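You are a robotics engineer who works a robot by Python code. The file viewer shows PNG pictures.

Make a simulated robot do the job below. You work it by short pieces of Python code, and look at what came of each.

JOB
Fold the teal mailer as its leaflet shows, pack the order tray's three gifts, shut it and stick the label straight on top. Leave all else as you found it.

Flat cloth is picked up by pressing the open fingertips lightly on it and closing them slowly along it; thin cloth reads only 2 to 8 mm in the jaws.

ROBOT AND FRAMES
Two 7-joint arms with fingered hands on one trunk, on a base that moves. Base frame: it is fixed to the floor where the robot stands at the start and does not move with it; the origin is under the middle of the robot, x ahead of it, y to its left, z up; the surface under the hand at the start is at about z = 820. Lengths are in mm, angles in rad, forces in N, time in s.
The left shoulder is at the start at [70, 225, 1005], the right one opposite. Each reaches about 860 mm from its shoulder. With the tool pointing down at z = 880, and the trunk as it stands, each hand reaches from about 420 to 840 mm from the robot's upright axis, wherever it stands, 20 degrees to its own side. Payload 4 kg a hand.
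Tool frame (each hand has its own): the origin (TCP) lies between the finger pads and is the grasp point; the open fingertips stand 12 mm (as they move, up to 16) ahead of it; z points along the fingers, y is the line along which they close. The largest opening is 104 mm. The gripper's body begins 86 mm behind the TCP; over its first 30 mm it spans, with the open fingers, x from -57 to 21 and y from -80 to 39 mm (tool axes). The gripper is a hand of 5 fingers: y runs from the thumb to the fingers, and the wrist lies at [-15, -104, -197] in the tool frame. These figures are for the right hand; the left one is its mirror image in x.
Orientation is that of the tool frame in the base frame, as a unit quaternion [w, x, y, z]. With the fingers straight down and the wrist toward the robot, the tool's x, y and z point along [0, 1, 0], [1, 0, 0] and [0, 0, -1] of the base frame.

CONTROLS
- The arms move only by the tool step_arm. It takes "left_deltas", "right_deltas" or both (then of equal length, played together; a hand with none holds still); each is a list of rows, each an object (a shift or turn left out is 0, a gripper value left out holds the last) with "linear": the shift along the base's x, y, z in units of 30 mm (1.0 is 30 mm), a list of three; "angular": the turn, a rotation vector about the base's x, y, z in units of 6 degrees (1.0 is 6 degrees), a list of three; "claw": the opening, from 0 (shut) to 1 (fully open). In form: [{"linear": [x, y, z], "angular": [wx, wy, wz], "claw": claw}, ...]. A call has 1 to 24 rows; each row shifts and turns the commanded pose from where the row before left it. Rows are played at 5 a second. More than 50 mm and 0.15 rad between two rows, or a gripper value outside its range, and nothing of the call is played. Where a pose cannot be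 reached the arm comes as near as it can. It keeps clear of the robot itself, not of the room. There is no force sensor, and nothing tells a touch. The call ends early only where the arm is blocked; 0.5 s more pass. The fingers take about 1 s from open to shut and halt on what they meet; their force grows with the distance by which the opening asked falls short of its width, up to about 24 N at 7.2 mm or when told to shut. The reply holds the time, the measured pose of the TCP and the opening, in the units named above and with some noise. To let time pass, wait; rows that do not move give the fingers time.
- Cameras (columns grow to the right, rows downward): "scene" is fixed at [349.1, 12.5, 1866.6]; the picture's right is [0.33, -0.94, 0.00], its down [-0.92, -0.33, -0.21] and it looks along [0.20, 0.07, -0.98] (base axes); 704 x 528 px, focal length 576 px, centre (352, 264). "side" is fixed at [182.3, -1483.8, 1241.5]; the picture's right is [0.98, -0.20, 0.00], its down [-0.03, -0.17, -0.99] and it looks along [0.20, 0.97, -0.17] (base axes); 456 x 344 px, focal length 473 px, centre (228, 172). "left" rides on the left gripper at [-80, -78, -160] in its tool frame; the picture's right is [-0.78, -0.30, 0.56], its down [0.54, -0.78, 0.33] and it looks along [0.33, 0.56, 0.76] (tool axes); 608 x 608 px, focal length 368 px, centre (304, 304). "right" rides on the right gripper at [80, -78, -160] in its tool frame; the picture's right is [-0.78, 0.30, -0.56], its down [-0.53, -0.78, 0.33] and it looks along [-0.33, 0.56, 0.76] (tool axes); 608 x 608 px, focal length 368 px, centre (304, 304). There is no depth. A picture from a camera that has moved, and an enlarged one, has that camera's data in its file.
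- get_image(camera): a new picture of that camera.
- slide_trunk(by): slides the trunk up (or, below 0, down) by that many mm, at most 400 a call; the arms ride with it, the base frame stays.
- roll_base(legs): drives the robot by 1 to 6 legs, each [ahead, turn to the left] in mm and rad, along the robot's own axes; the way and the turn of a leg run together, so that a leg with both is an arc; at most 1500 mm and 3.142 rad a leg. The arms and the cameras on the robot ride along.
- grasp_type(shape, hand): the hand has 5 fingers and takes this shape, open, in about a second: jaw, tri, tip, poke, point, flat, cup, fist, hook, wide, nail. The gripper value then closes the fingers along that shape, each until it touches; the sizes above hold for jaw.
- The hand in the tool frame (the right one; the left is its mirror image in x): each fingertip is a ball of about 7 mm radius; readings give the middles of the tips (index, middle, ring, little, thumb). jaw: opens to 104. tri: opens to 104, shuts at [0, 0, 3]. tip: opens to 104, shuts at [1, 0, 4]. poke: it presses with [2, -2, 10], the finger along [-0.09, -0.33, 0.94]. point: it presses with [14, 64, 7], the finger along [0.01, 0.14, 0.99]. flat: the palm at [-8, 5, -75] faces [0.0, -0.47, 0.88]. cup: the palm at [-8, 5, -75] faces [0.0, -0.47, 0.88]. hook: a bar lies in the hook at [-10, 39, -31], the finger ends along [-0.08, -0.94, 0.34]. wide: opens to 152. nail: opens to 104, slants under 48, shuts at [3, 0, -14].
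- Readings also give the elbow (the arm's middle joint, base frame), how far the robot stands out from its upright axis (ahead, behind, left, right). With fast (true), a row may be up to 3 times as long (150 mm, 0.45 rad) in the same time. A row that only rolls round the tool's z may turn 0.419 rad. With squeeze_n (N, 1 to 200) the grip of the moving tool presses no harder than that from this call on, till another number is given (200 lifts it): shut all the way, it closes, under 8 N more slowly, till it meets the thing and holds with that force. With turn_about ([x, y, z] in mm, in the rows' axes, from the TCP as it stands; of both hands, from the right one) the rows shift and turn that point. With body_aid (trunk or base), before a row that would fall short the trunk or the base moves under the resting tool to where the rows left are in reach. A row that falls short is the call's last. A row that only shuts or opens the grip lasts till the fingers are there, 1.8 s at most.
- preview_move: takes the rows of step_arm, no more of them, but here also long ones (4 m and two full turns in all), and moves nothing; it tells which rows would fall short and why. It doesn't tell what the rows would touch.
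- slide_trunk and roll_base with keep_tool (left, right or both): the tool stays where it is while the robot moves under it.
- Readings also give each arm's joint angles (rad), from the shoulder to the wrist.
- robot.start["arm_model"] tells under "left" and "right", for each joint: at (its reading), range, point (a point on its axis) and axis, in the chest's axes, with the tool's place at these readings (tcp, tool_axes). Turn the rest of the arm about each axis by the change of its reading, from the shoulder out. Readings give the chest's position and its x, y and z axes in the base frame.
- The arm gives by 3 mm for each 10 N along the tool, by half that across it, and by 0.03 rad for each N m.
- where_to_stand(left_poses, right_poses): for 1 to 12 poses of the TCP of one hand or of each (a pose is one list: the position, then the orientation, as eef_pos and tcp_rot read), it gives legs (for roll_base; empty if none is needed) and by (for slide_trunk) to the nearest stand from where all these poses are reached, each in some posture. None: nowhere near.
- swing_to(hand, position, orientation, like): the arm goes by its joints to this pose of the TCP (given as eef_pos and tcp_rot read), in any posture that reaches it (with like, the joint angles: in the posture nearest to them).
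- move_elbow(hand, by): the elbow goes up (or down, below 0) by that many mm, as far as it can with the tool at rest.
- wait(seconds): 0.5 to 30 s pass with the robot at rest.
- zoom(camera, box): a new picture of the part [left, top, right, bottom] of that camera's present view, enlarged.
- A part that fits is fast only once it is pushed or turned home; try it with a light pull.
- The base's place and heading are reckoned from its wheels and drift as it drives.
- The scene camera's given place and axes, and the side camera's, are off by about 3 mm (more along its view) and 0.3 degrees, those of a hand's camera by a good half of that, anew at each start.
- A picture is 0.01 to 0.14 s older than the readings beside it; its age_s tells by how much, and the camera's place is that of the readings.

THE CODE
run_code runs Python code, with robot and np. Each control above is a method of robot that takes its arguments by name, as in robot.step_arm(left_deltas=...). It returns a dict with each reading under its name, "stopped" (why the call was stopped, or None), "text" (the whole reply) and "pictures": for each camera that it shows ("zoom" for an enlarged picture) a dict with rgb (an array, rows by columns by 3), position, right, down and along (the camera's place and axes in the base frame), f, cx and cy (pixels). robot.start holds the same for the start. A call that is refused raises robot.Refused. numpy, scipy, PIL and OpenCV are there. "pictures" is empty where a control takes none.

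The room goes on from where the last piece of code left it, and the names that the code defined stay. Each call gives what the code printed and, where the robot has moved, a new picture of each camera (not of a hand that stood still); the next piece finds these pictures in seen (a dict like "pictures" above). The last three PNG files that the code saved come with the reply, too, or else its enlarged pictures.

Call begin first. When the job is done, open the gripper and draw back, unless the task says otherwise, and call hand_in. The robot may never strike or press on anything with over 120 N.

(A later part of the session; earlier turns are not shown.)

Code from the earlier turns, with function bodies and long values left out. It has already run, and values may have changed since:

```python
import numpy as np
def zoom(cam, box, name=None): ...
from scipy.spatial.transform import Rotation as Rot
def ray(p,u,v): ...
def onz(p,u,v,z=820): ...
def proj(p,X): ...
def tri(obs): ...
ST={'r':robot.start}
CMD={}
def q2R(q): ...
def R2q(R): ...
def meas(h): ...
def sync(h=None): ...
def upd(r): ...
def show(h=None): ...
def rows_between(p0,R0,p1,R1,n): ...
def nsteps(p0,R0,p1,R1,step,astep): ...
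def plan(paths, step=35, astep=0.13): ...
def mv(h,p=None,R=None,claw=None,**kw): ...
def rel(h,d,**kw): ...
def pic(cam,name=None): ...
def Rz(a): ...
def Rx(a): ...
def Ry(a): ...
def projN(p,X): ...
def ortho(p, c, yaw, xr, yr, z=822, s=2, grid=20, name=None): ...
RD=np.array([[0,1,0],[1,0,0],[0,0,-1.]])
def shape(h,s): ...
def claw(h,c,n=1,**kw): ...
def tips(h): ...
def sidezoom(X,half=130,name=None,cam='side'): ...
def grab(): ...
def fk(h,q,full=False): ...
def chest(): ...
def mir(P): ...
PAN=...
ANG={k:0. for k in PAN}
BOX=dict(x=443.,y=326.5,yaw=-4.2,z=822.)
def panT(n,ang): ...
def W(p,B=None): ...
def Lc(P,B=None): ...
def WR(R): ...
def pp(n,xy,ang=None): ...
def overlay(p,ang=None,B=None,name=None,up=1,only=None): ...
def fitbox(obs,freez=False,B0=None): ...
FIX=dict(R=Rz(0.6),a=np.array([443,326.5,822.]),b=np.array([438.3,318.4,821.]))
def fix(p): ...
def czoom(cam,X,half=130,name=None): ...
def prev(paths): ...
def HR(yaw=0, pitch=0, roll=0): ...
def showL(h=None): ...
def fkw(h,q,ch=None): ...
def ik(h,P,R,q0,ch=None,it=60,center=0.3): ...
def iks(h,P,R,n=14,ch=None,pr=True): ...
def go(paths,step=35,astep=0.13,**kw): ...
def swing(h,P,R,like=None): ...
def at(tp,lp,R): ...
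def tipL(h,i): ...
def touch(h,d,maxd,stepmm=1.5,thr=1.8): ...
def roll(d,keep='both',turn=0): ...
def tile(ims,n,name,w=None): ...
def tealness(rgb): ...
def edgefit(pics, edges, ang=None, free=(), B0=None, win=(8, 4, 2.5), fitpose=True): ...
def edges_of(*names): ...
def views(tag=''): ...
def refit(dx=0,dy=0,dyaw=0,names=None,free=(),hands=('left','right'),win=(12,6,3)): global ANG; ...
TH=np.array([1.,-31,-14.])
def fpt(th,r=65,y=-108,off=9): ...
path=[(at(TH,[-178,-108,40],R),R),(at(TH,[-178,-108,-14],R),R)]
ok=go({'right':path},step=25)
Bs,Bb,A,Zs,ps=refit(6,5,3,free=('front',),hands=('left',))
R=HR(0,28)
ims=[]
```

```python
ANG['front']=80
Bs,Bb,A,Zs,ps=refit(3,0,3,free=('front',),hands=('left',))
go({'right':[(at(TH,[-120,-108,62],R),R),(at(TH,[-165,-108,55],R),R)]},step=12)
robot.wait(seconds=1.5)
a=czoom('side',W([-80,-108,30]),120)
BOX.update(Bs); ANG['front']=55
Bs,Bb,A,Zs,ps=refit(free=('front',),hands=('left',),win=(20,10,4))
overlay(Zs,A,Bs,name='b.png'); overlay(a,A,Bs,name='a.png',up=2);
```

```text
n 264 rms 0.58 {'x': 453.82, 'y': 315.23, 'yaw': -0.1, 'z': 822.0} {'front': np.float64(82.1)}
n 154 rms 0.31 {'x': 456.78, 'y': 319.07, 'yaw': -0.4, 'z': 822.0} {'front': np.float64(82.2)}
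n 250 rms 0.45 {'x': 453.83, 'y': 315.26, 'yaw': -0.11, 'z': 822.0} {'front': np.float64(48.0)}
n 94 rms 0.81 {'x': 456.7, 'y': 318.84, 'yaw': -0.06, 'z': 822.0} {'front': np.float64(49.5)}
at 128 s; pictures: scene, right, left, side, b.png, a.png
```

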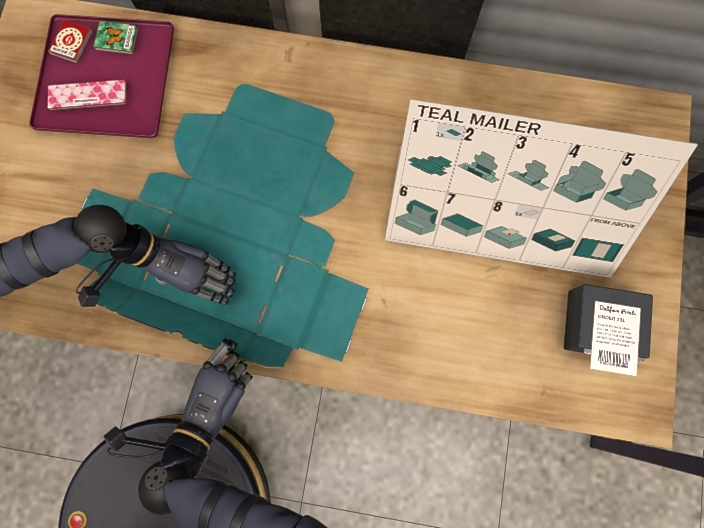

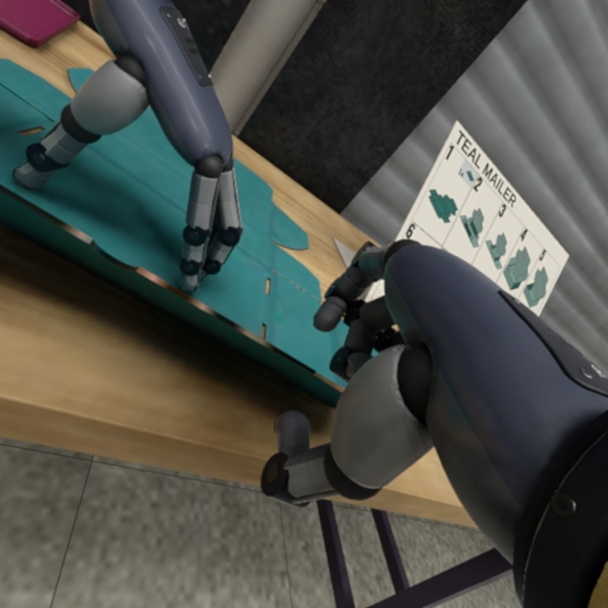

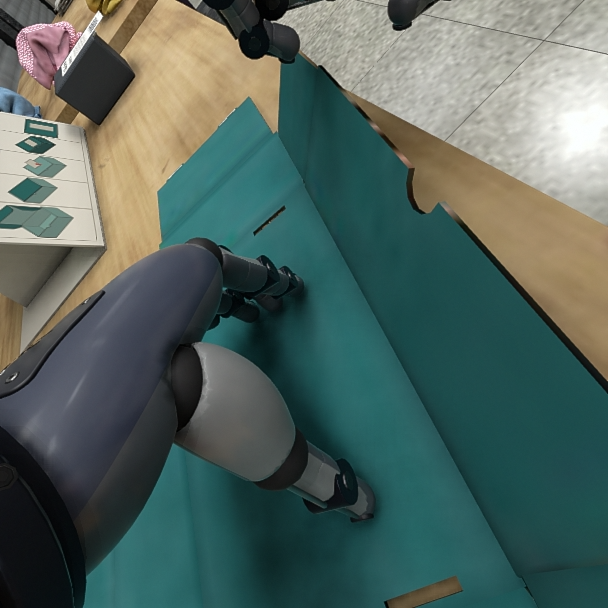

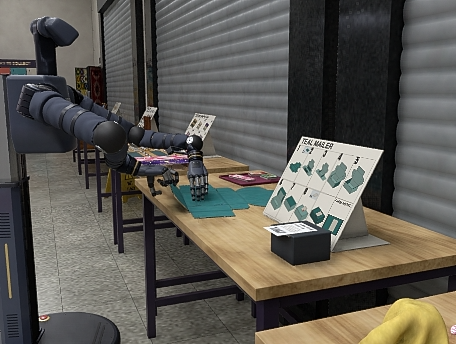

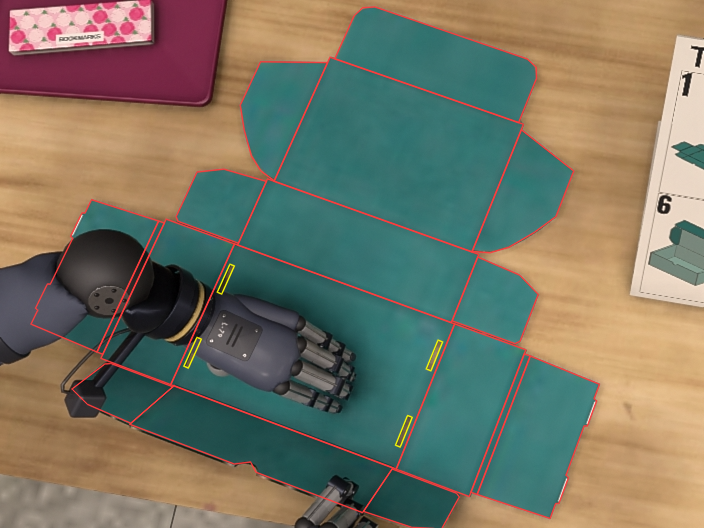

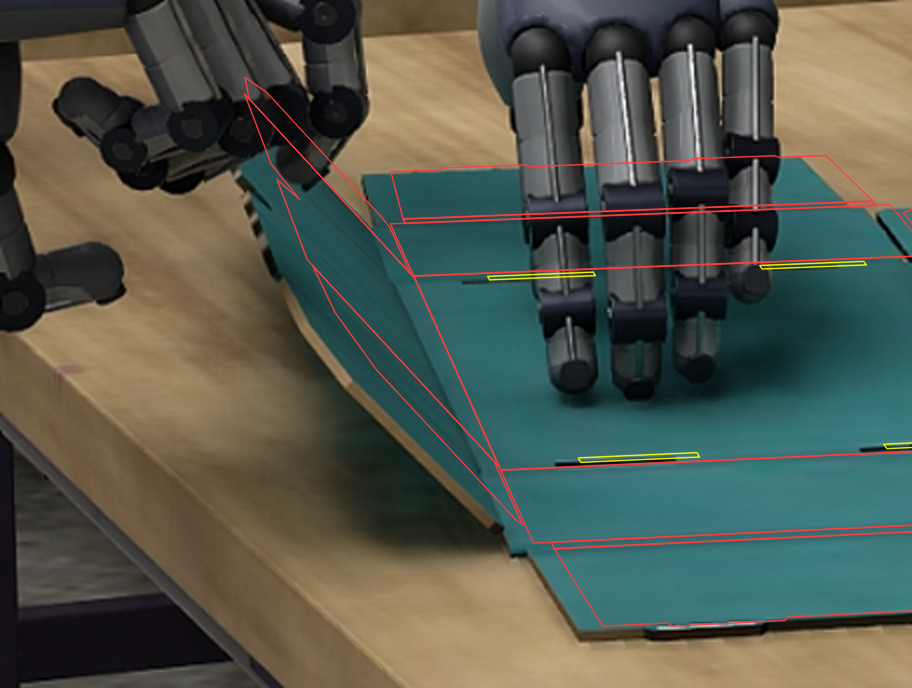

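```python
BOX.update(x=455.,y=316.5,yaw=-0.1); ANG['front']=49
_fix0=fix
def fix(p):
    q=_fix0(p)
    if p['position'][1]<-1000: q['position']=q['position']+7.5*q['right']+np.array([0,0,1.])
    else: q['position']=q['position']+np.array([1.,1.2,0])
    return q
rel('left',[0,0,18]); mv('left',W([12,15,25]),HR(-90)); mv('left',W([12,15,5]),step=6); showL('left')
mv('right',at(TH,[-190,-90,75],R))
shape('right','poke'); PK=tips('right')[0].copy()
R=HR(0,40)
path=[(at(PK,[-165,-25,45],R),R),(at(PK,fpt(35,60,-25),R),R)]+[(at(PK,fpt(t,60,-25),R),R) for t in (50,65,80,95,110,120,128)]
prev({'right':path})
ok=go({'right':path[:2]},step=25)
if ok:
    go({'right':path[2:]},step=8); print(tipL('right',0),tips('right')[0]); showL()
    ANG['front']=125
    Bs,Bb,A,Zs,ps=refit(free=('front',),hands=('left',),win=(12,6,3))
    overlay(czoom('side',W([-60,-108,30]),120),A,Bs,name='a.png',up=2)
```

```text
left loc [12.3 14.5 11.5] err [ 0.3 -0.5  6.5] rot [-1.1 -0.2 -0. ] grip 103.2 q [1.06, 0.22, -1.07, 0.89, 1.53, -1.15, -1.08]
right poke [[1.9, 2.7, 3.6], [-9.2, -4.2, -46.0], [-24.8, -7.6, -50.0], [-37.7, -8.9, -56.1], [9.9, 1.1, -39.6]] 0.0
every row is in reach
right fingertips at the last pose, as now bent (base frame): [[406.0, 291.0, 875.0], [368.0, 280.0, 909.0], [363.0, 264.0, 911.0], [357.0, 251.0, 915.0], [376.0, 297.0, 905.0]]
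[-50.8 -23.2  54.8] [2.  2.4 3.8]
left loc [12.4 14.8 10.5] err [ 0.4 -0.2  5.5] rot [-1.  -0.3 -0. ] grip 93.7 q [1.06, 0.22, -1.07, 0.89, 1.52, -1.15, -1.08]
right loc [-55.1 -25.2  56.2] err [-2.5  1.7  2.4] rot [-0.1  0.2  0.1] grip 0.0 q [1.16, 0.43, -1.92, 1.87, -0.34, -1.46, 1.9]
n 388 rms 0.48 {'x': 456.26, 'y': 315.81, 'yaw': -0.0, 'z': 822.0} {'front': np.float64(88.8)}
n 120 rms 0.68 {'x': 457.98, 'y': 318.35, 'yaw': -0.26, 'z': 822.0} {'front': np.float64(86.2)}
at 140 s; pictures: scene, right, left, side, a.png
```

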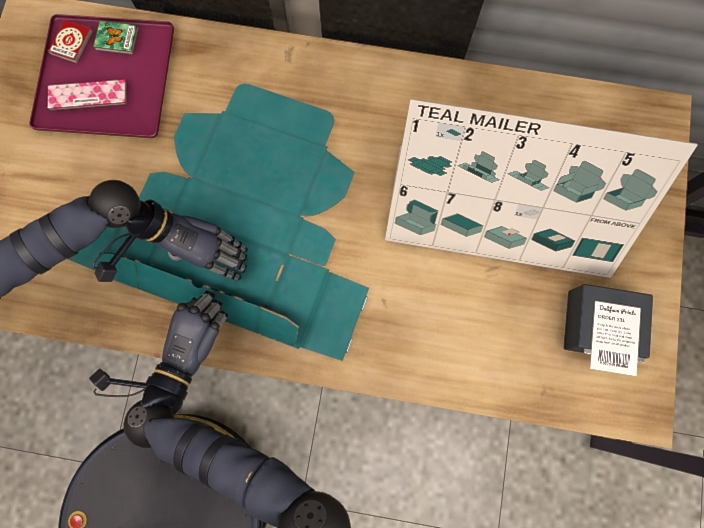

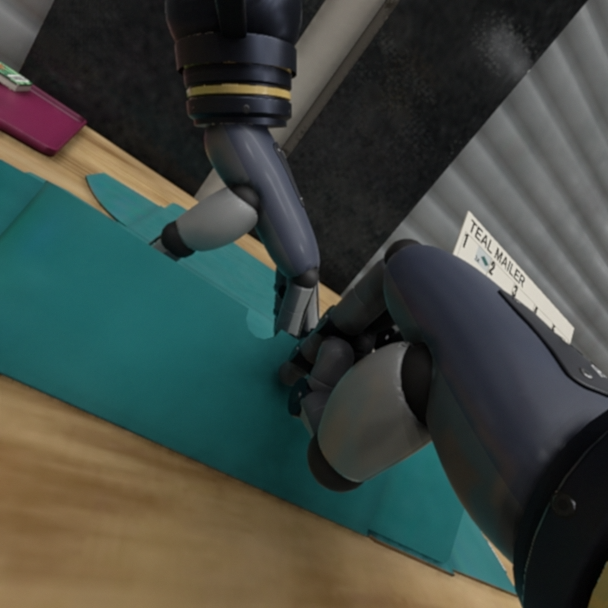

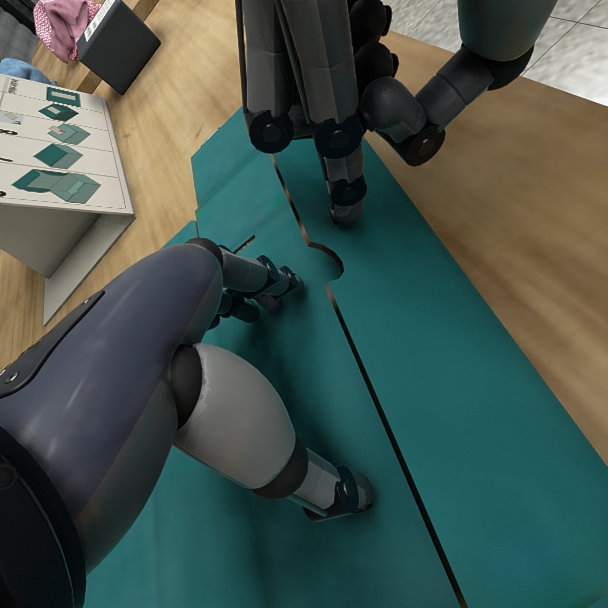

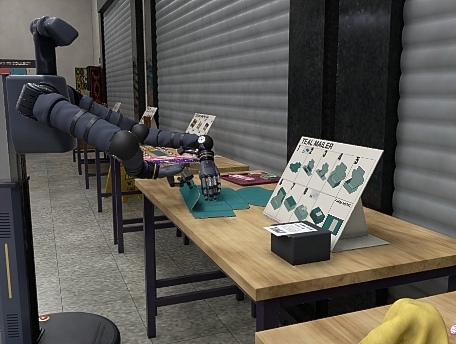

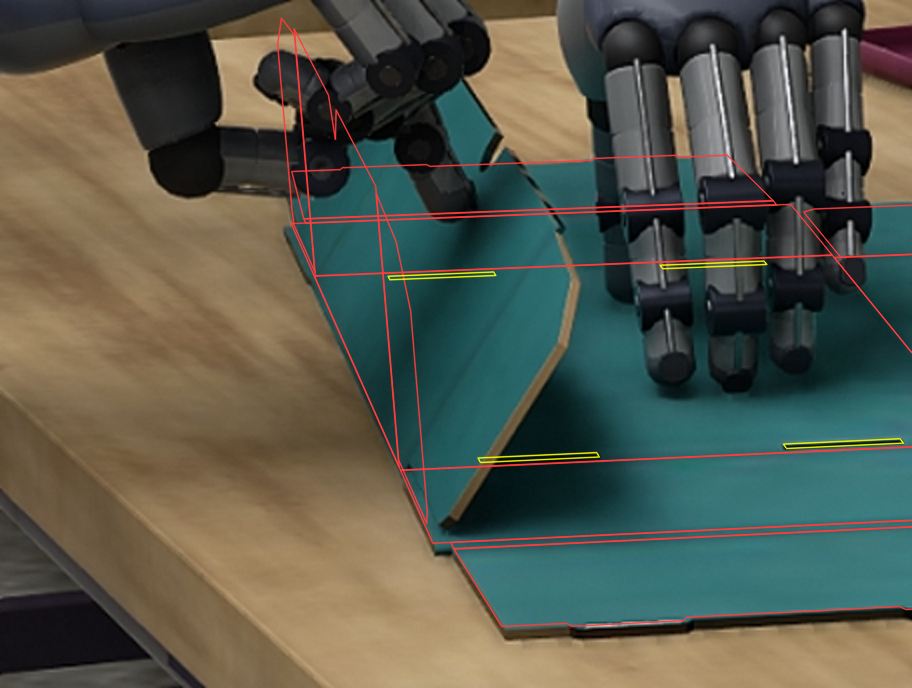

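```python
BOX.update(x=456.8,y=316.5,yaw=0.)
go({'right':[(at(PK,fpt(t,60,-25),R),R) for t in (110,95,80,65)]+[(at(PK,[-150,-25,70],R),R)]},step=12)
robot.wait(seconds=2)
ANG['front']=88
a=czoom('side',W([-60,-108,30]),120); overlay(a,name='a.png',up=2)
overlay(pic('left'),name='b.png',up=1.5);
```

```text
at 148 s; pictures: scene, right, side, a.png, b.png
```

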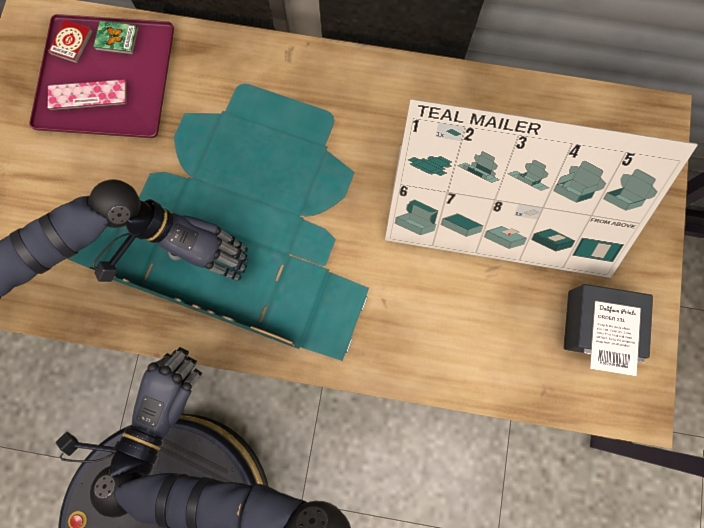

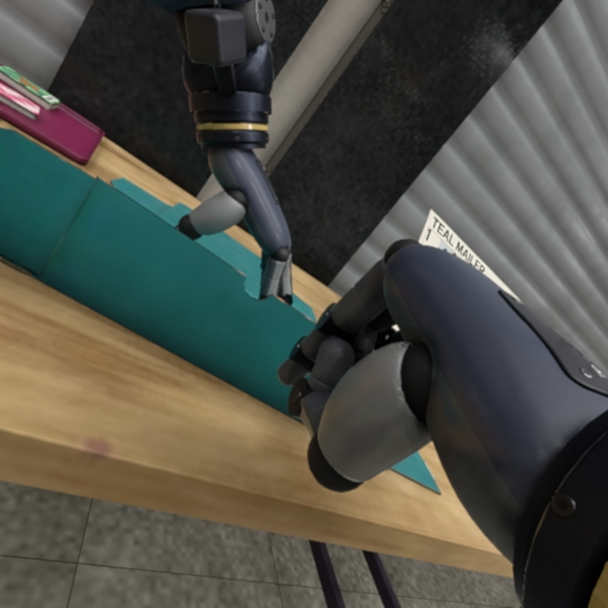

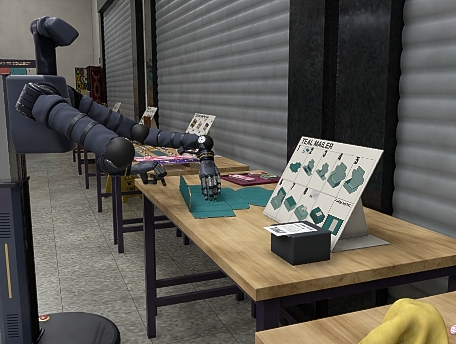

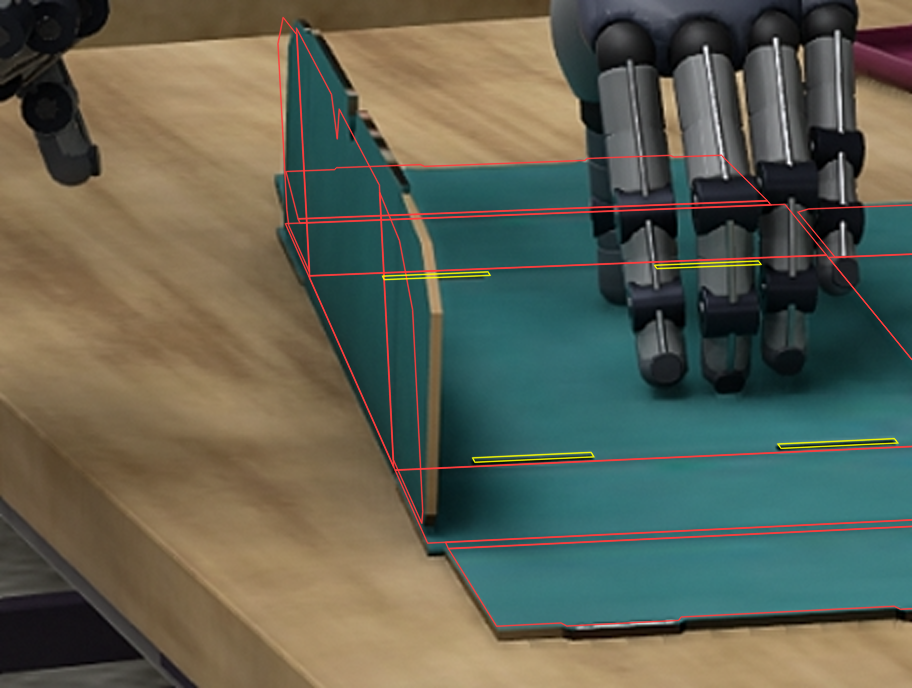

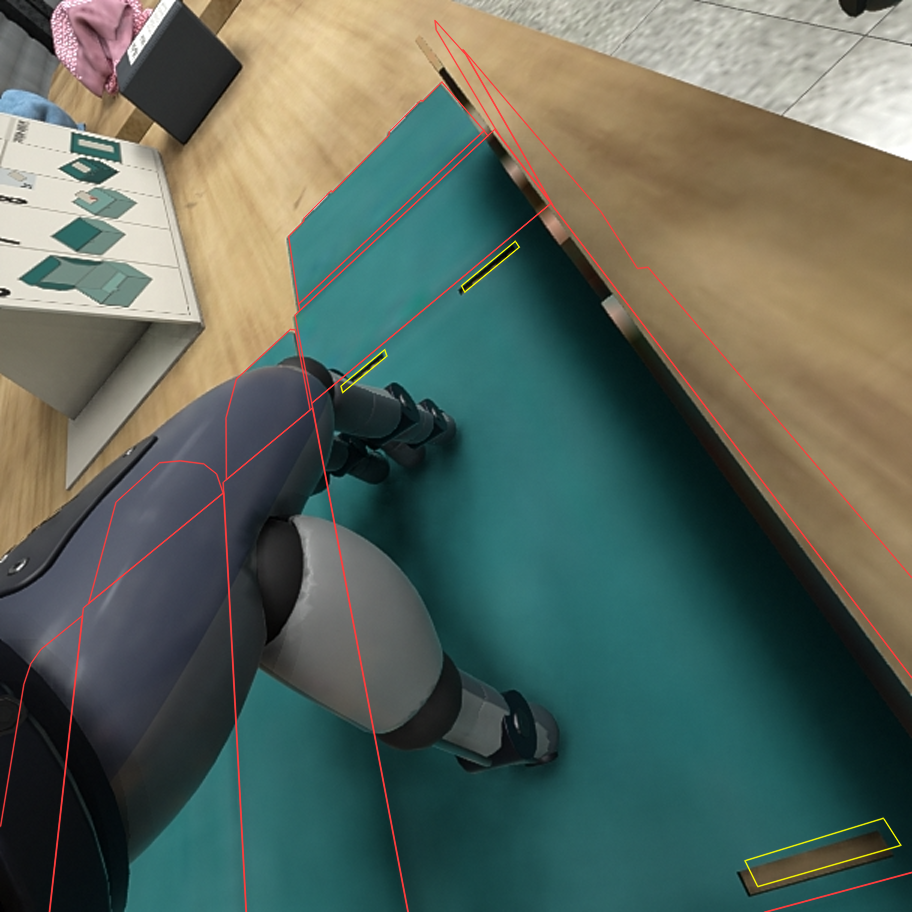

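```python
def setP(n,h=None,poly=None):
    a=list(PAN[n]); 
    if h is not None: a[1]=h
    if poly is not None: a[3]=poly
    PAN[n]=tuple(a)
setP('front',(-76.5,0)); setP('back',(76.5,0))
def panT(n,ang):
    par,p,a,_=PAN[n]
    if par is None: return np.eye(3),np.zeros(3)
    R0,t0=panT(par,ang); R=Rot.from_rotvec(np.array(a,float)*np.radians(ang.get(n,0))).as_matrix(); p=np.array([p[0],p[1],-1.5])
    return R0@R, R0@(p-R@p)+t0
ANG['front']=91
def chk(h,path,seeds=None,dx=0,dz=0,dy=0,pr=True):
    c,A=chest(); ch=(c+A[0]*dx+A[1]*dy+np.array([0,0,dz]),A)
    if seeds is None: seeds=[o[0] for o in iks(h,path[0][0],path[0][1],n=10,ch=ch,pr=False)]
    res=[]
    for q in seeds:
        ms=[];qs=[];els=[]
        for w in path:
            q,e,m,el=ik(h,np.array(w[0],float),w[1],q,ch,it=40); ms.append(m if e<2 else -1); qs.append(q); els.append(el[2]-822)
        res.append((min(ms),ms,qs,els))
    res.sort(key=lambda r:-r[0])
    if pr:
        for m,ms,qs,els in res[:2]: print(h,dx,dz,'margins',np.round(ms,2).tolist(),'minelbow %.0f'%min(els),np.round(qs[0],2).tolist(),np.round(qs[-1],2).tolist())
    return res
def RL(phi,tilt):
    # left hand from the left side; phi = turn about the back crease, tilt = approach from above
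    R0=np.array([[-1,0,0],[0,0,-1],[0,-1,0.]])
    return WR(Rx(tilt)@Ry(-phi)@R0)
def lidpt(th,r,dl=0):
    t=np.radians(th);u=np.radians(th+dl); return np.array([76.5+78*np.cos(t)+(r-78)*np.cos(u),0,78*np.sin(t)+(r-78)*np.sin(u)])
pathL=[(W([222,230,95]),RL(0,10)),(W([222,108,75]),RL(0,10))]
for th,phi,tl in [(30,30,10),(60,60,10),(90,90,10),(123,105,20)]:
    R=RL(phi,tl); pathL.append((at([11,30,0],lidpt(th,130,10)+[0,105,0],R),R))
pathR=[(W([-76,30,110]),HR(0)),(W([-76,30,50]),HR(0)),(W([-70,30,130]),WR(Rx(10)@Ry(7)@RD)),(W([-63,30,10]),HR(0))]
for dx,dz in [(120,0),(180,0),(180,100),(240,100),(150,-100)]:
    chk('left',pathL,dx=dx,dz=dz); chk('right',pathR,dx=dx,dz=dz); print()
```

```text
right 120 0 margins [0.38, 0.44, 0.38, 0.33] minelbow 336 [1.74, 0.18, -1.98, 2.13, -2.25, 1.41, -1.11] [1.45, 0.17, -2.05, 1.96, -2.53, 1.38, -1.14]
right 120 0 margins [0.29, 0.25, 0.38, 0.33] minelbow 142 [1.33, 0.27, -1.62, 2.13, 0.67, -1.72, 1.72] [0.71, 0.26, -1.32, 1.96, 0.15, -1.68, 1.28]

left 180 0 margins [0.49, 0.65, 0.97, 0.6, 0.44, 0.34] minelbow 116 [0.95, 0.66, -0.71, 0.89, 1.68, -1.51, 1.65] [-0.37, 0.56, -0.07, 2.17, 1.62, -0.56, 0.03]
left 180 0 margins [0.67, 0.85, 0.98, 0.6, 0.44, 0.34] minelbow 244 [1.14, 0.76, -1.22, 0.89, -1.08, 1.34, -1.55] [0.08, 1.18, -0.85, 2.17, -2.04, -0.2, -2.3]
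right 180 0 margins [0.2, 0.11, 0.22, 0.2] minelbow 109 [1.39, 0.19, -1.73, 2.27, 0.72, -1.81, 1.96] [0.55, 0.24, -1.32, 2.1, -0.02, -1.8, 1.25]
right 180 0 margins [0.07, 0.23, 0.04, 0.23] minelbow 57 [0.07, -0.26, -0.85, 2.27, -0.59, -1.94, 0.39] [0.32, 0.16, -1.12, 2.1, -0.2, -1.77, 1.0]

left 180 100 margins [0.5, 0.64, 0.92, 0.81, 0.72, 0.65] minelbow 175 [0.88, 0.45, -0.42, 0.53, 1.36, -1.51, 1.36] [-0.37, 0.29, -0.0, 1.86, 1.75, -0.78, -0.41]
left 180 100 margins [0.5, 0.64, 0.92, 0.81, 0.72, 0.65] minelbow 175 [0.89, 0.46, -0.49, 0.53, 1.43, -1.49, 1.36] [-0.37, 0.29, -0.0, 1.86, 1.75, -0.78, -0.41]
right 180 100 margins [0.33, 0.48, 0.26, 0.53] minelbow 153 [0.03, -0.0, -0.92, 2.13, -0.45, -1.68, 0.69] [0.08, 0.13, -1.0, 1.87, -0.38, -1.41, 0.93]

left 240 100 margins [0.82, 1.0, 0.94, 0.62, 0.57, 0.54] minelbow 306 [0.86, 0.82, -1.12, 1.03, -1.12, 1.18, -1.63] [0.1, 1.11, -1.2, 1.97, -2.17, -0.51, -2.35]
left 240 100 margins [0.62, 0.77, 0.94, 0.62, 0.57, 0.54] minelbow 188 [0.66, 0.7, -0.62, 1.03, 1.65, -1.38, 1.57] [-0.56, 0.26, 0.05, 1.97, 1.8, -0.8, -0.51]
right 240 100 margins [0.28, 0.41, 0.2, 0.52] minelbow 153 [-0.2, -0.03, -0.97, 2.23, -0.65, -1.63, 0.62] [-0.12, 0.12, -1.0, 1.97, -0.54, -1.4, 0.9]

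left 150 -100 margins [0.37, 0.54, 0.87, 0.59, 0.35, 0.19] minelbow 104 [1.2, 0.64, -0.79, 0.79, 1.72, -1.63, 1.73] [0.04, 1.15, -0.46, 2.32, 1.05, -0.14, 1.1]
left 150 -100 margins [0.53, 0.72, 1.0, 0.59, 0.35, 0.19] minelbow 142 [1.37, 0.71, -1.28, 0.79, -1.04, 1.48, -1.47] [0.04, 1.15, -0.45, 2.32, -2.08, 0.14, -2.05]
right 150 -100 margins [0.28, 0.28, 0.29, 0.34] minelbow 338 [2.02, 0.19, -1.83, 2.23, -1.93, 1.42, -1.11] [1.76, 0.15, -1.99, 2.17, -2.24, 1.42, -1.04]
right 150 -100 margins [0.28, 0.28, 0.29, 0.27] minelbow 214 [1.83, 0.23, -1.68, 2.23, 1.13, -1.6, 1.95] [1.36, 0.25, -1.67, 2.17, 0.7, -1.73, 1.8]
at 148 s; pictures: none, as the robot has not moved
```

```python
rel('left',[0,0,100])
go({'left':[(W([0,260,160]),HR(-70))],'right':[(W([-150,-60,130]),HR(0,15))]})
shape('right','jaw')
mv('right',W([-90,0,150]),HR(0))
upd(robot.slide_trunk(by=100,keep_tool='both')); sync(); showL()
roll(190); showL()
Bs,Bb,A,Zs,ps=refit()
overlay(ps[0],None,Bb,name='a.png',up=1.5);overlay(ps[1],None,Bb,name='b.png',up=1.5);
```

```text
right jaw [[6.4, 53.5, 4.2], [-10.9, 55.6, 3.7], [-27.4, 51.8, 1.0], [-42.3, 49.1, -15.6], [0.5, -57.4, 1.8]] 96.5
left loc [ -1.8 259.5 158.2] err [0. 0. 0.] rot [0. 0. 0.] grip 98.5 q [0.95, 0.84, -0.95, 1.34, 1.63, -1.15, -0.87]
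right loc [-87.3  -3.2 147.6] err [0. 0. 0.] rot [0. 0. 0.] grip 98.2 q [1.25, 0.38, -1.63, 1.81, 0.6, -1.38, 1.47]
['robot x, y, heading: [28.9, 340.5, -0.086]']
left loc [ -6.3 256.6 158.6] err [0. 0. 0.] rot [0. 0. 0.] grip 98.5 q [0.57, 1.37, -0.92, 2.09, 1.62, -0.81, -0.62]
right loc [-95.2  -4.5 149.1] err [0. 0. 0.] rot [0. 0. 0.] grip 98.2 q [1.1, 0.32, -1.76, 2.33, 0.39, -1.85, 1.83]
n 300 rms 0.78 {'x': 455.76, 'y': 315.64, 'yaw': 0.01, 'z': 822.0} {}
n 406 rms 0.74 {'x': 451.9, 'y': 314.71, 'yaw': -0.05, 'z': 822.0} {}
at 163 s; pictures: scene, right, left, side, a.png, b.png
```

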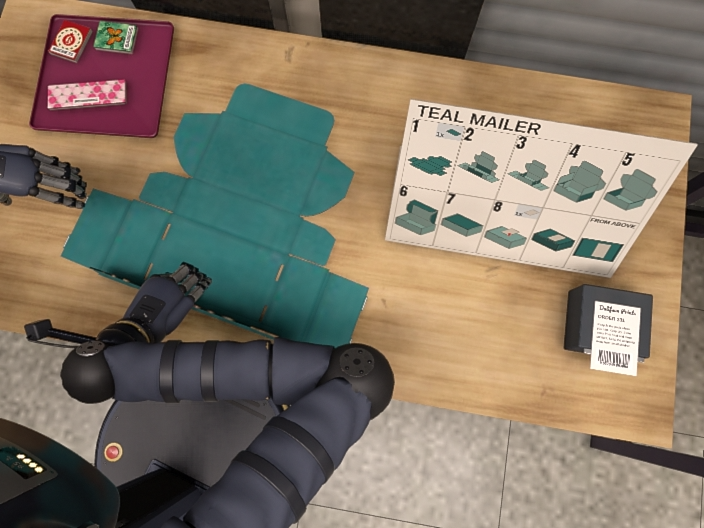

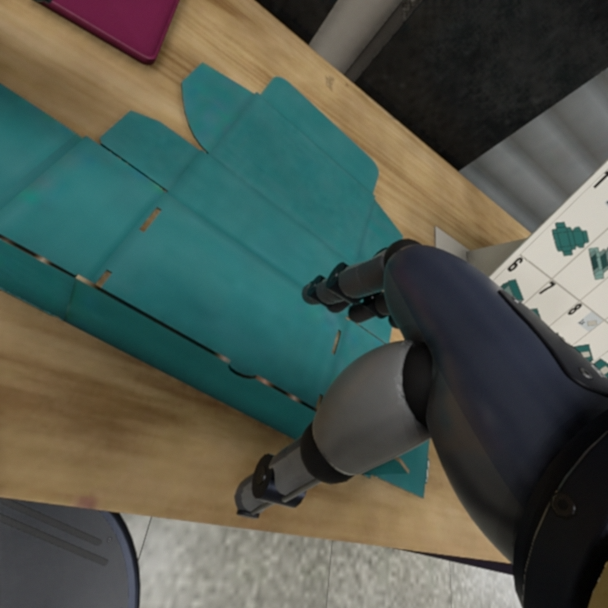

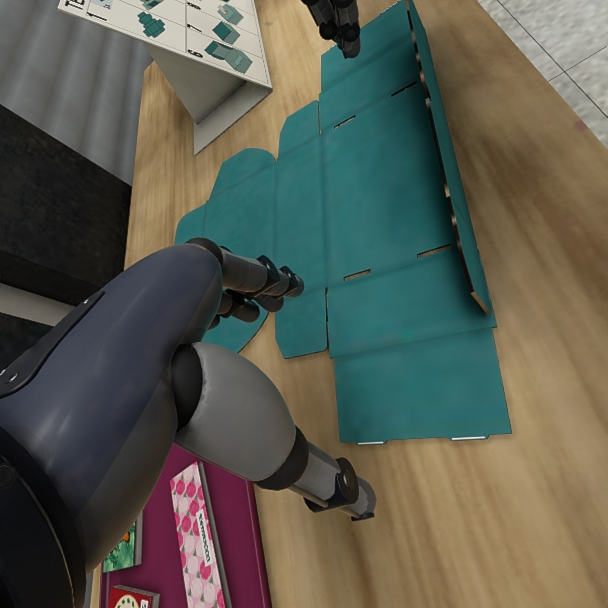

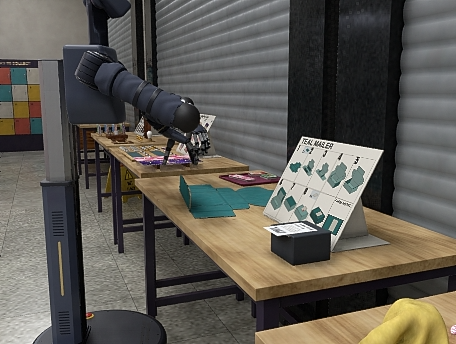

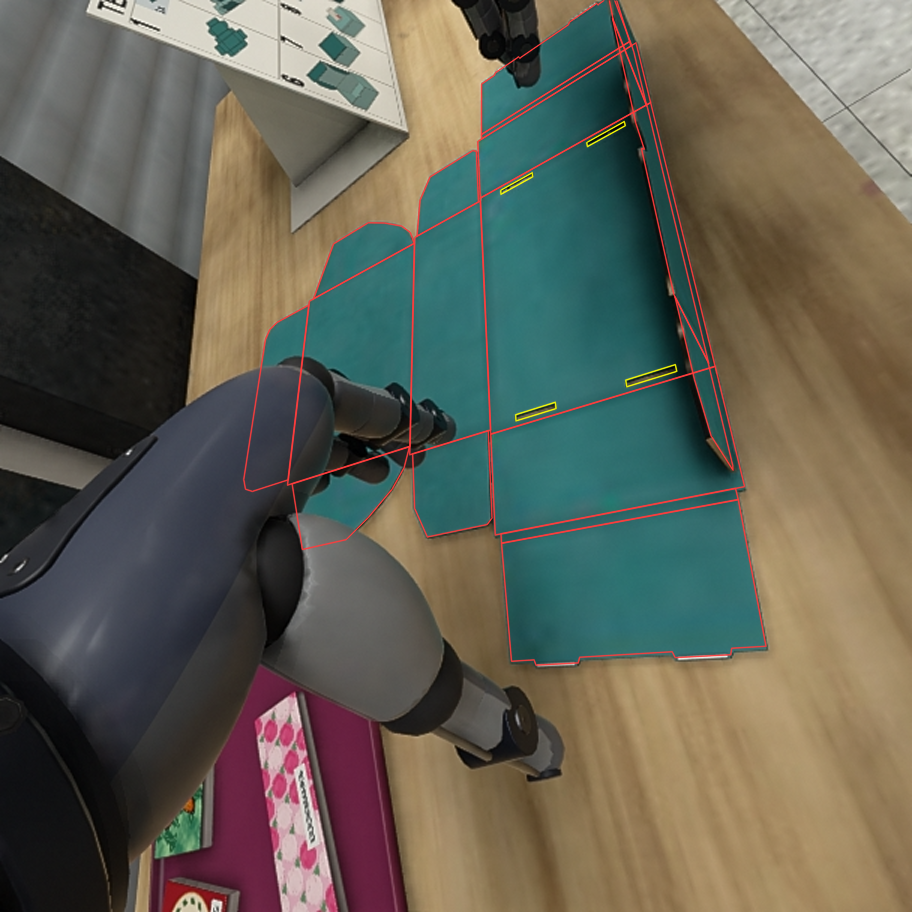

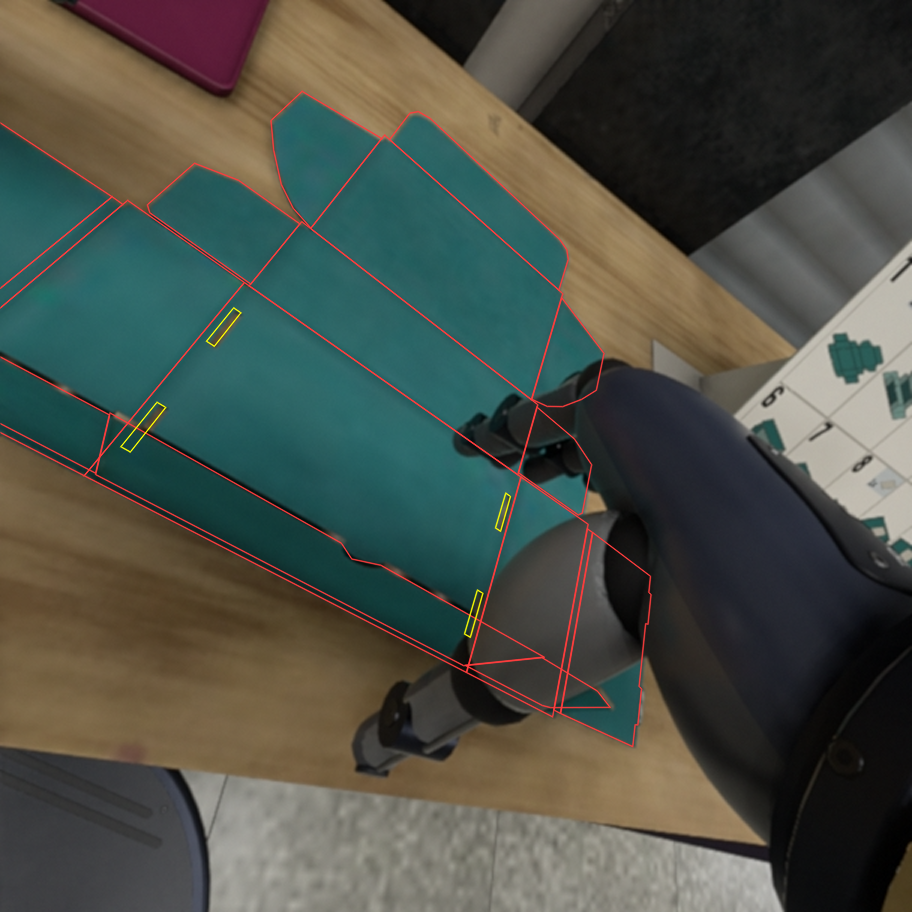

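```python
def adopt(Bs,Bb):
    # take the hand cameras' pose and move the fixed cameras to agree
    FIX['b'][:2]+=np.array([Bb['x']-Bs['x'],Bb['y']-Bs['y']]); BOX.update(Bb)
adopt(Bs,Bb)
path=[(W([150,250,170]),WR(Rx(50)@np.array([[-1,0,0],[0,0,-1],[0,-1,0.]])@np.eye(3))),(W([222,235,120]),RL(0,10))]
print(np.degrees(Rot.from_matrix(path[0][1]@CMD['left'][1].T).as_rotvec()))
print(RL(0,10).round(2).tolist()); print(HR(-90,60).round(2).tolist())
```

```text
[ -9.8  55.1 151.4]
[[-1.0, 0.0, -0.0], [0.0, 0.17, -0.98], [0.0, -0.98, -0.17]]
[[1.0, -0.0, -0.0], [-0.0, -0.5, -0.87], [0.0, 0.87, -0.5]]
at 163 s; pictures: none, as the robot has not moved
```

```python
path=[(W([80,260,190]),RL(90,45)),(W([170,240,160]),RL(45,15)),(W([222,225,125]),RL(0,10))]
prev({'left':path+[(W([222,108,75]),RL(0,10))]})
chk('left',path+[(W([222,108,75]),RL(0,10))],seeds=[ST['r']['left_joint angles']])
ok=go({'left':path}); claw('left',0.62); showL('left'); print(tips('left'))
if ok:
    go({'right':[(W([-75.5,45,110]),HR(0),0.5),(W([-75.5,45,48]),HR(0))]},step=20); showL('right')
    claw('right',0,squeeze_n=15); showL('right'); print(tips('right'))
    czoom('side',W([-40,0,60]),160,'a.png')
```

```text
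every row is in reach
left fingertips at the last pose, as now bent (base frame): [[680.0, 430.0, 839.0], [663.0, 430.0, 838.0], [646.0, 434.0, 838.0], [632.0, 452.0, 844.0], [675.0, 411.0, 955.0]]
left 0 0 margins [0.55, 1.04, 0.54, 0.7] minelbow 279 [0.3, 1.39, -0.73, 1.97, 1.6, -0.31, 0.61] [0.8, 0.37, -0.63, 0.77, 1.45, -1.3, 1.61]
left loc [221.8 224.6 124.6] err [-0.2 -0.4 -0.4] rot [-0.2  0.   0.1] grip 64.7 q [0.99, 0.69, -1.11, 0.8, 1.99, -1.29, 1.49]
[[ -6.1  38.5   3.3]
 [ 10.5  38.9   3.6]
 [ 27.6  40.1  -0.3]
 [ 41.8  41.9 -12.2]
 [  0.  -39.6   2.6]]
right loc [-75.8  44.1  48.2] err [-0.3 -0.9  0.2] rot [0.2 0.3 0.1] grip 50.8 q [0.96, 0.2, -1.89, 1.99, 0.23, -1.64, 1.85]
right loc [-75.8  44.3  48. ] err [-0.3 -0.7  0. ] rot [0.1 0.4 0.1] grip 0.0 q [0.96, 0.2, -1.89, 1.99, 0.23, -1.64, 1.85]
[[  6.5   5.3   3. ]
 [-11.2   4.5   3.8]
 [-27.1   4.8  -0.1]
 [-43.3   2.9 -12.2]
 [ -0.3  -9.    3.8]]
at 177 s; pictures: scene, right, left, side, a.png
```

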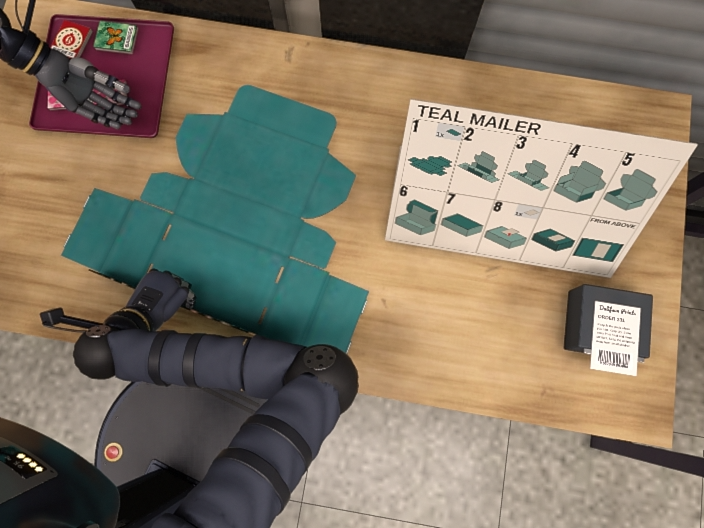

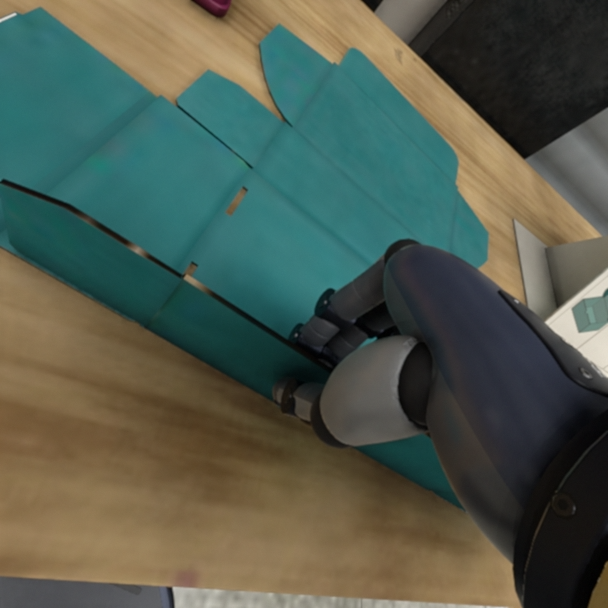

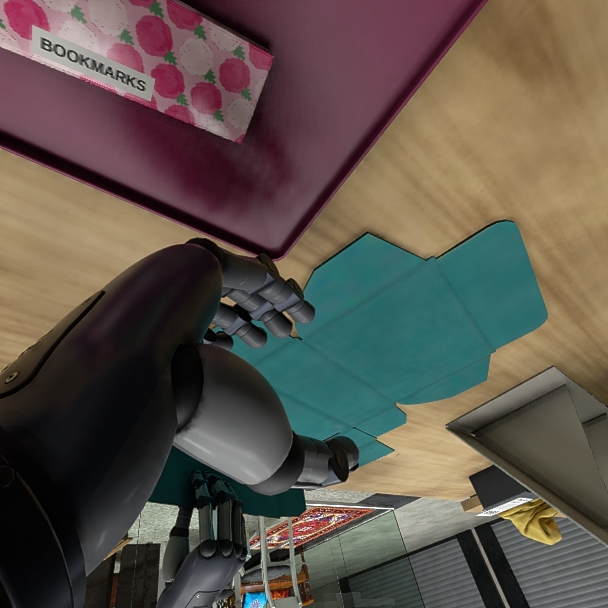

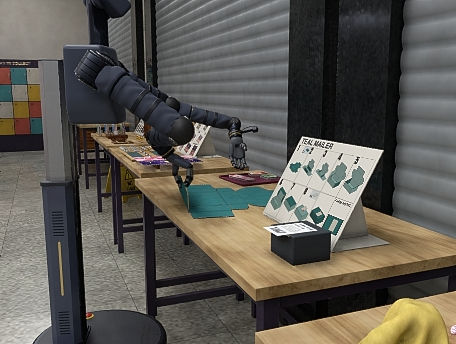

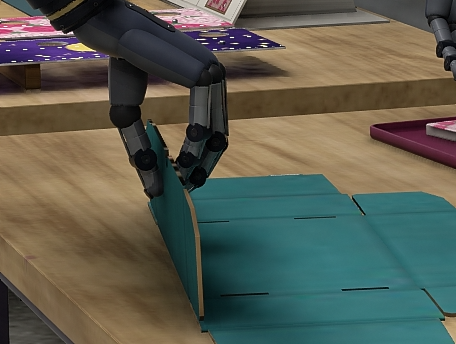

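```python
G0=np.array([-75.5,45,48.])
def liftpose(s,G=G0,rx=10,ry=7,h=63):
    R=Rx(rx*s)@Ry(ry*s); return W(R@G+[0,0,h*s]),WR(R@RD)
go({'right':[liftpose(s) for s in (0.25,0.5,0.75,1.0)]},step=8); showL('right')
a=czoom('side',W([100,0,60]),300,'a.png')
```

```text
right loc [-69.8  36.5 126.5] err [-0.7  2.1 -0.3] rot [-0.1  0.  -0.2] grip 0.0 q [1.07, 0.37, -1.7, 2.19, 0.46, -1.55, 1.81]
at 180 s; pictures: scene, right, side, a.png
```

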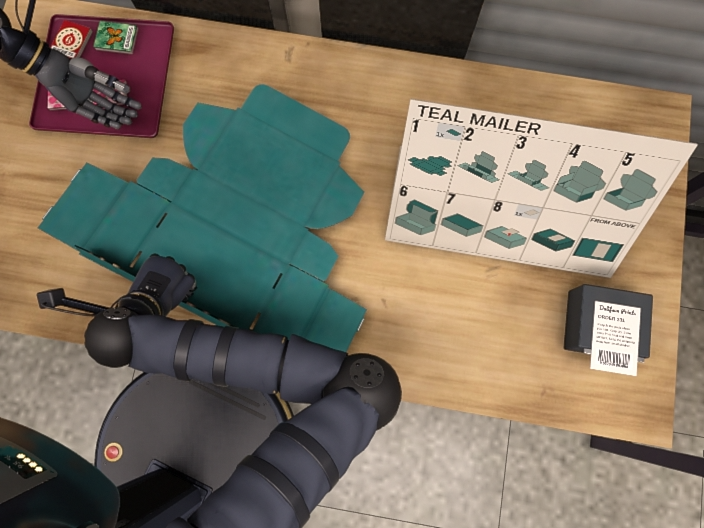

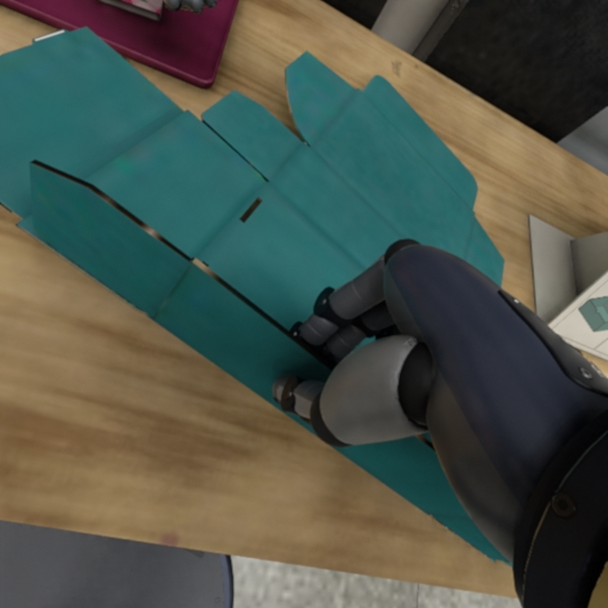

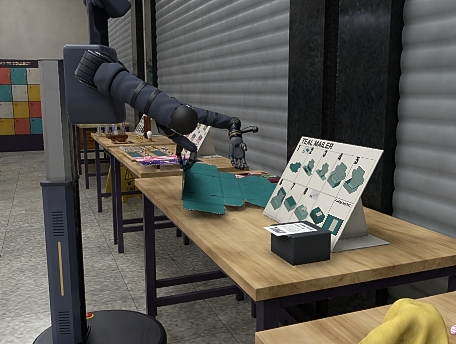

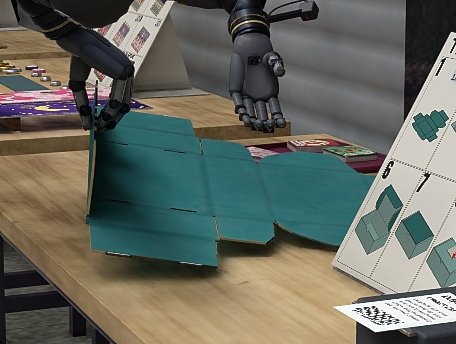

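```python
PL=pic('left','a.png'); PR=pic('right'); Zs=czoom('scene',W([200,130,50]),160,'b.png')
Zr=zoom('right',[190,20,410,240],'c.png')
```

```text
at 180 s; pictures: a.png, b.png, c.png
```

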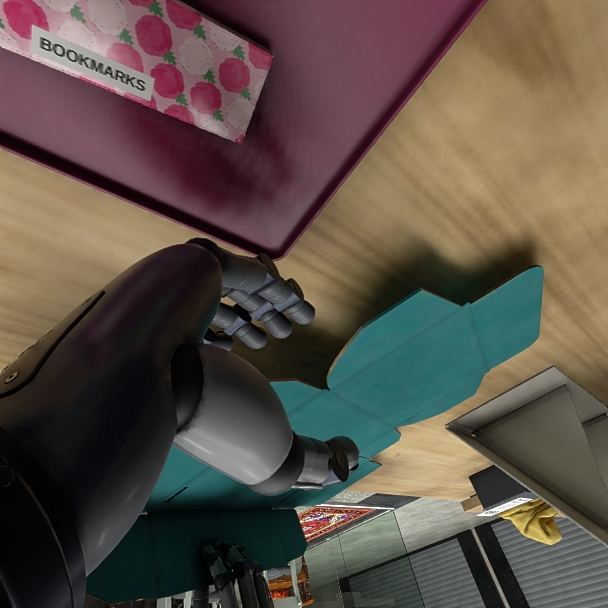

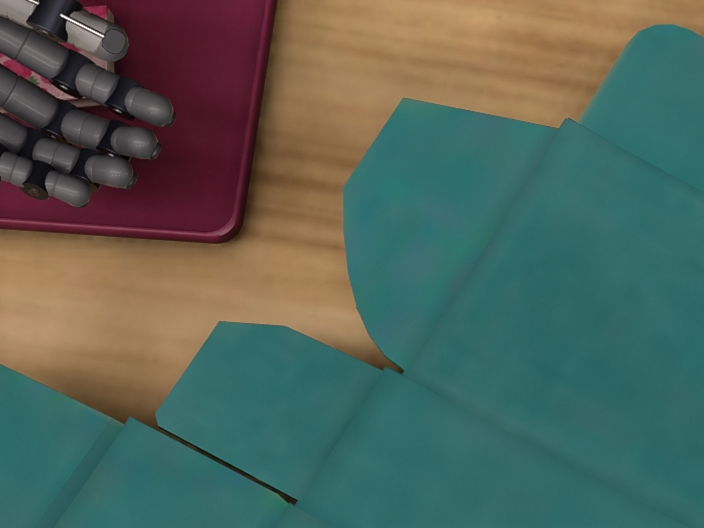

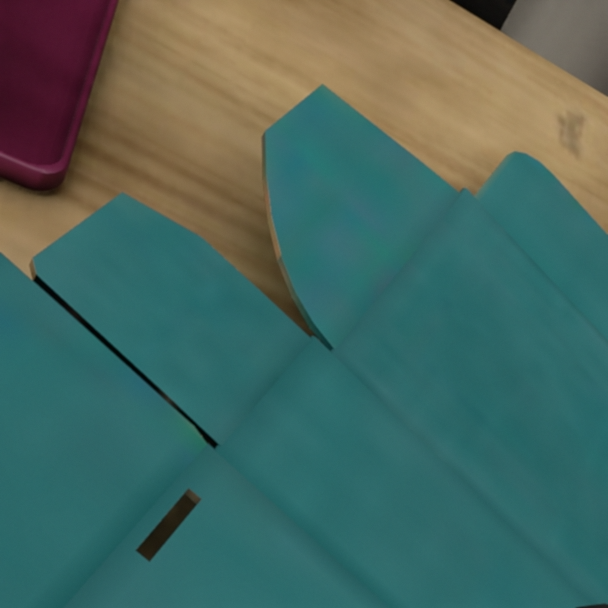

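```python
def triL(obs):
    X,e=tri(obs); return Lc(X),e
print('wing far',triL([(PL,420,289),(Zs,404,98),(Zr,323,85)]))
print('wing near',triL([(PL,360,327),(Zs,344,188),(Zr,265,133)]))
print('lid corner',triL([(PL,468,303),(Zs,567,118),(Zr,465,188)]))
print('lid hinge',triL([(PL,329,389),(Zs,403,372),(Zr,332,348)]))
print('ear',triL([(Zs,219,321),(Zr,121,192)]))
print('tray corner',triL([(PL,280,256),(Zs,235,235),(Zr,58,178)]))
```

```text
wing far (array([283.1, 139.7,  49.6]), [1.3, 0.9, 1.6])
wing near (array([230.4, 145.2,  55. ]), [0.9, 0.9, 1.4])
lid corner (array([305.7,  70.4,  35.8]), [2.3, 0.7, 2.4])
lid hinge (array([159.3,  85.8,  52.5]), [1.2, 0.6, 1.3])
ear (array([149.9, 167.5,  64.9]), [0.4, 0.4])
tray corner (array([209.6, 208.6,   2.8]), [2.4, 1.0, 1.5])
at 180 s; pictures: none, as the robot has not moved
```

```python
Rl=Rz(-6)@RL(0,5)
go({'left':[(W([236,178,100]),Rl),(W([236,172,68]),Rl),(W([226,82,61]),Rl)]},step=15); showL('left')
pic('left','a.png')
go({'right':[(liftpose(s)[0]+np.array([0,-8*(1-s),0]),liftpose(s)[1]) for s in (0.75,0.5,0.25,0.08)]},step=8); showL()
czoom('side',W([100,0,60]),300,'b.png')
```

```text
!! ['left hand out of reach, approached as far as the arm can: row 5 (row 5: the arm is stretched; short by 11.0 mm and 0.0 rad)']
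left loc [233.1 178.3 100.7] err [0. 0. 0.] rot [0. 0. 0.] grip 65.1 q [1.09, 0.35, -1.09, 0.2, 2.0, -1.46, 1.15]
left loc [233.2 178.1 100.7] err [ 0.1 -0.2  0. ] rot [0. 0. 0.] grip 65.1 q [1.09, 0.33, -1.04, 0.17, 1.96, -1.47, 1.14]
right loc [-73.9  38.4  55.5] err [1.1 1.5 1.1] rot [-0.1  0.   0. ] grip 0.0 q [0.98, 0.23, -1.88, 2.02, 0.24, -1.63, 1.85]
at 184 s; pictures: scene, right, left, side, a.png, b.png
```

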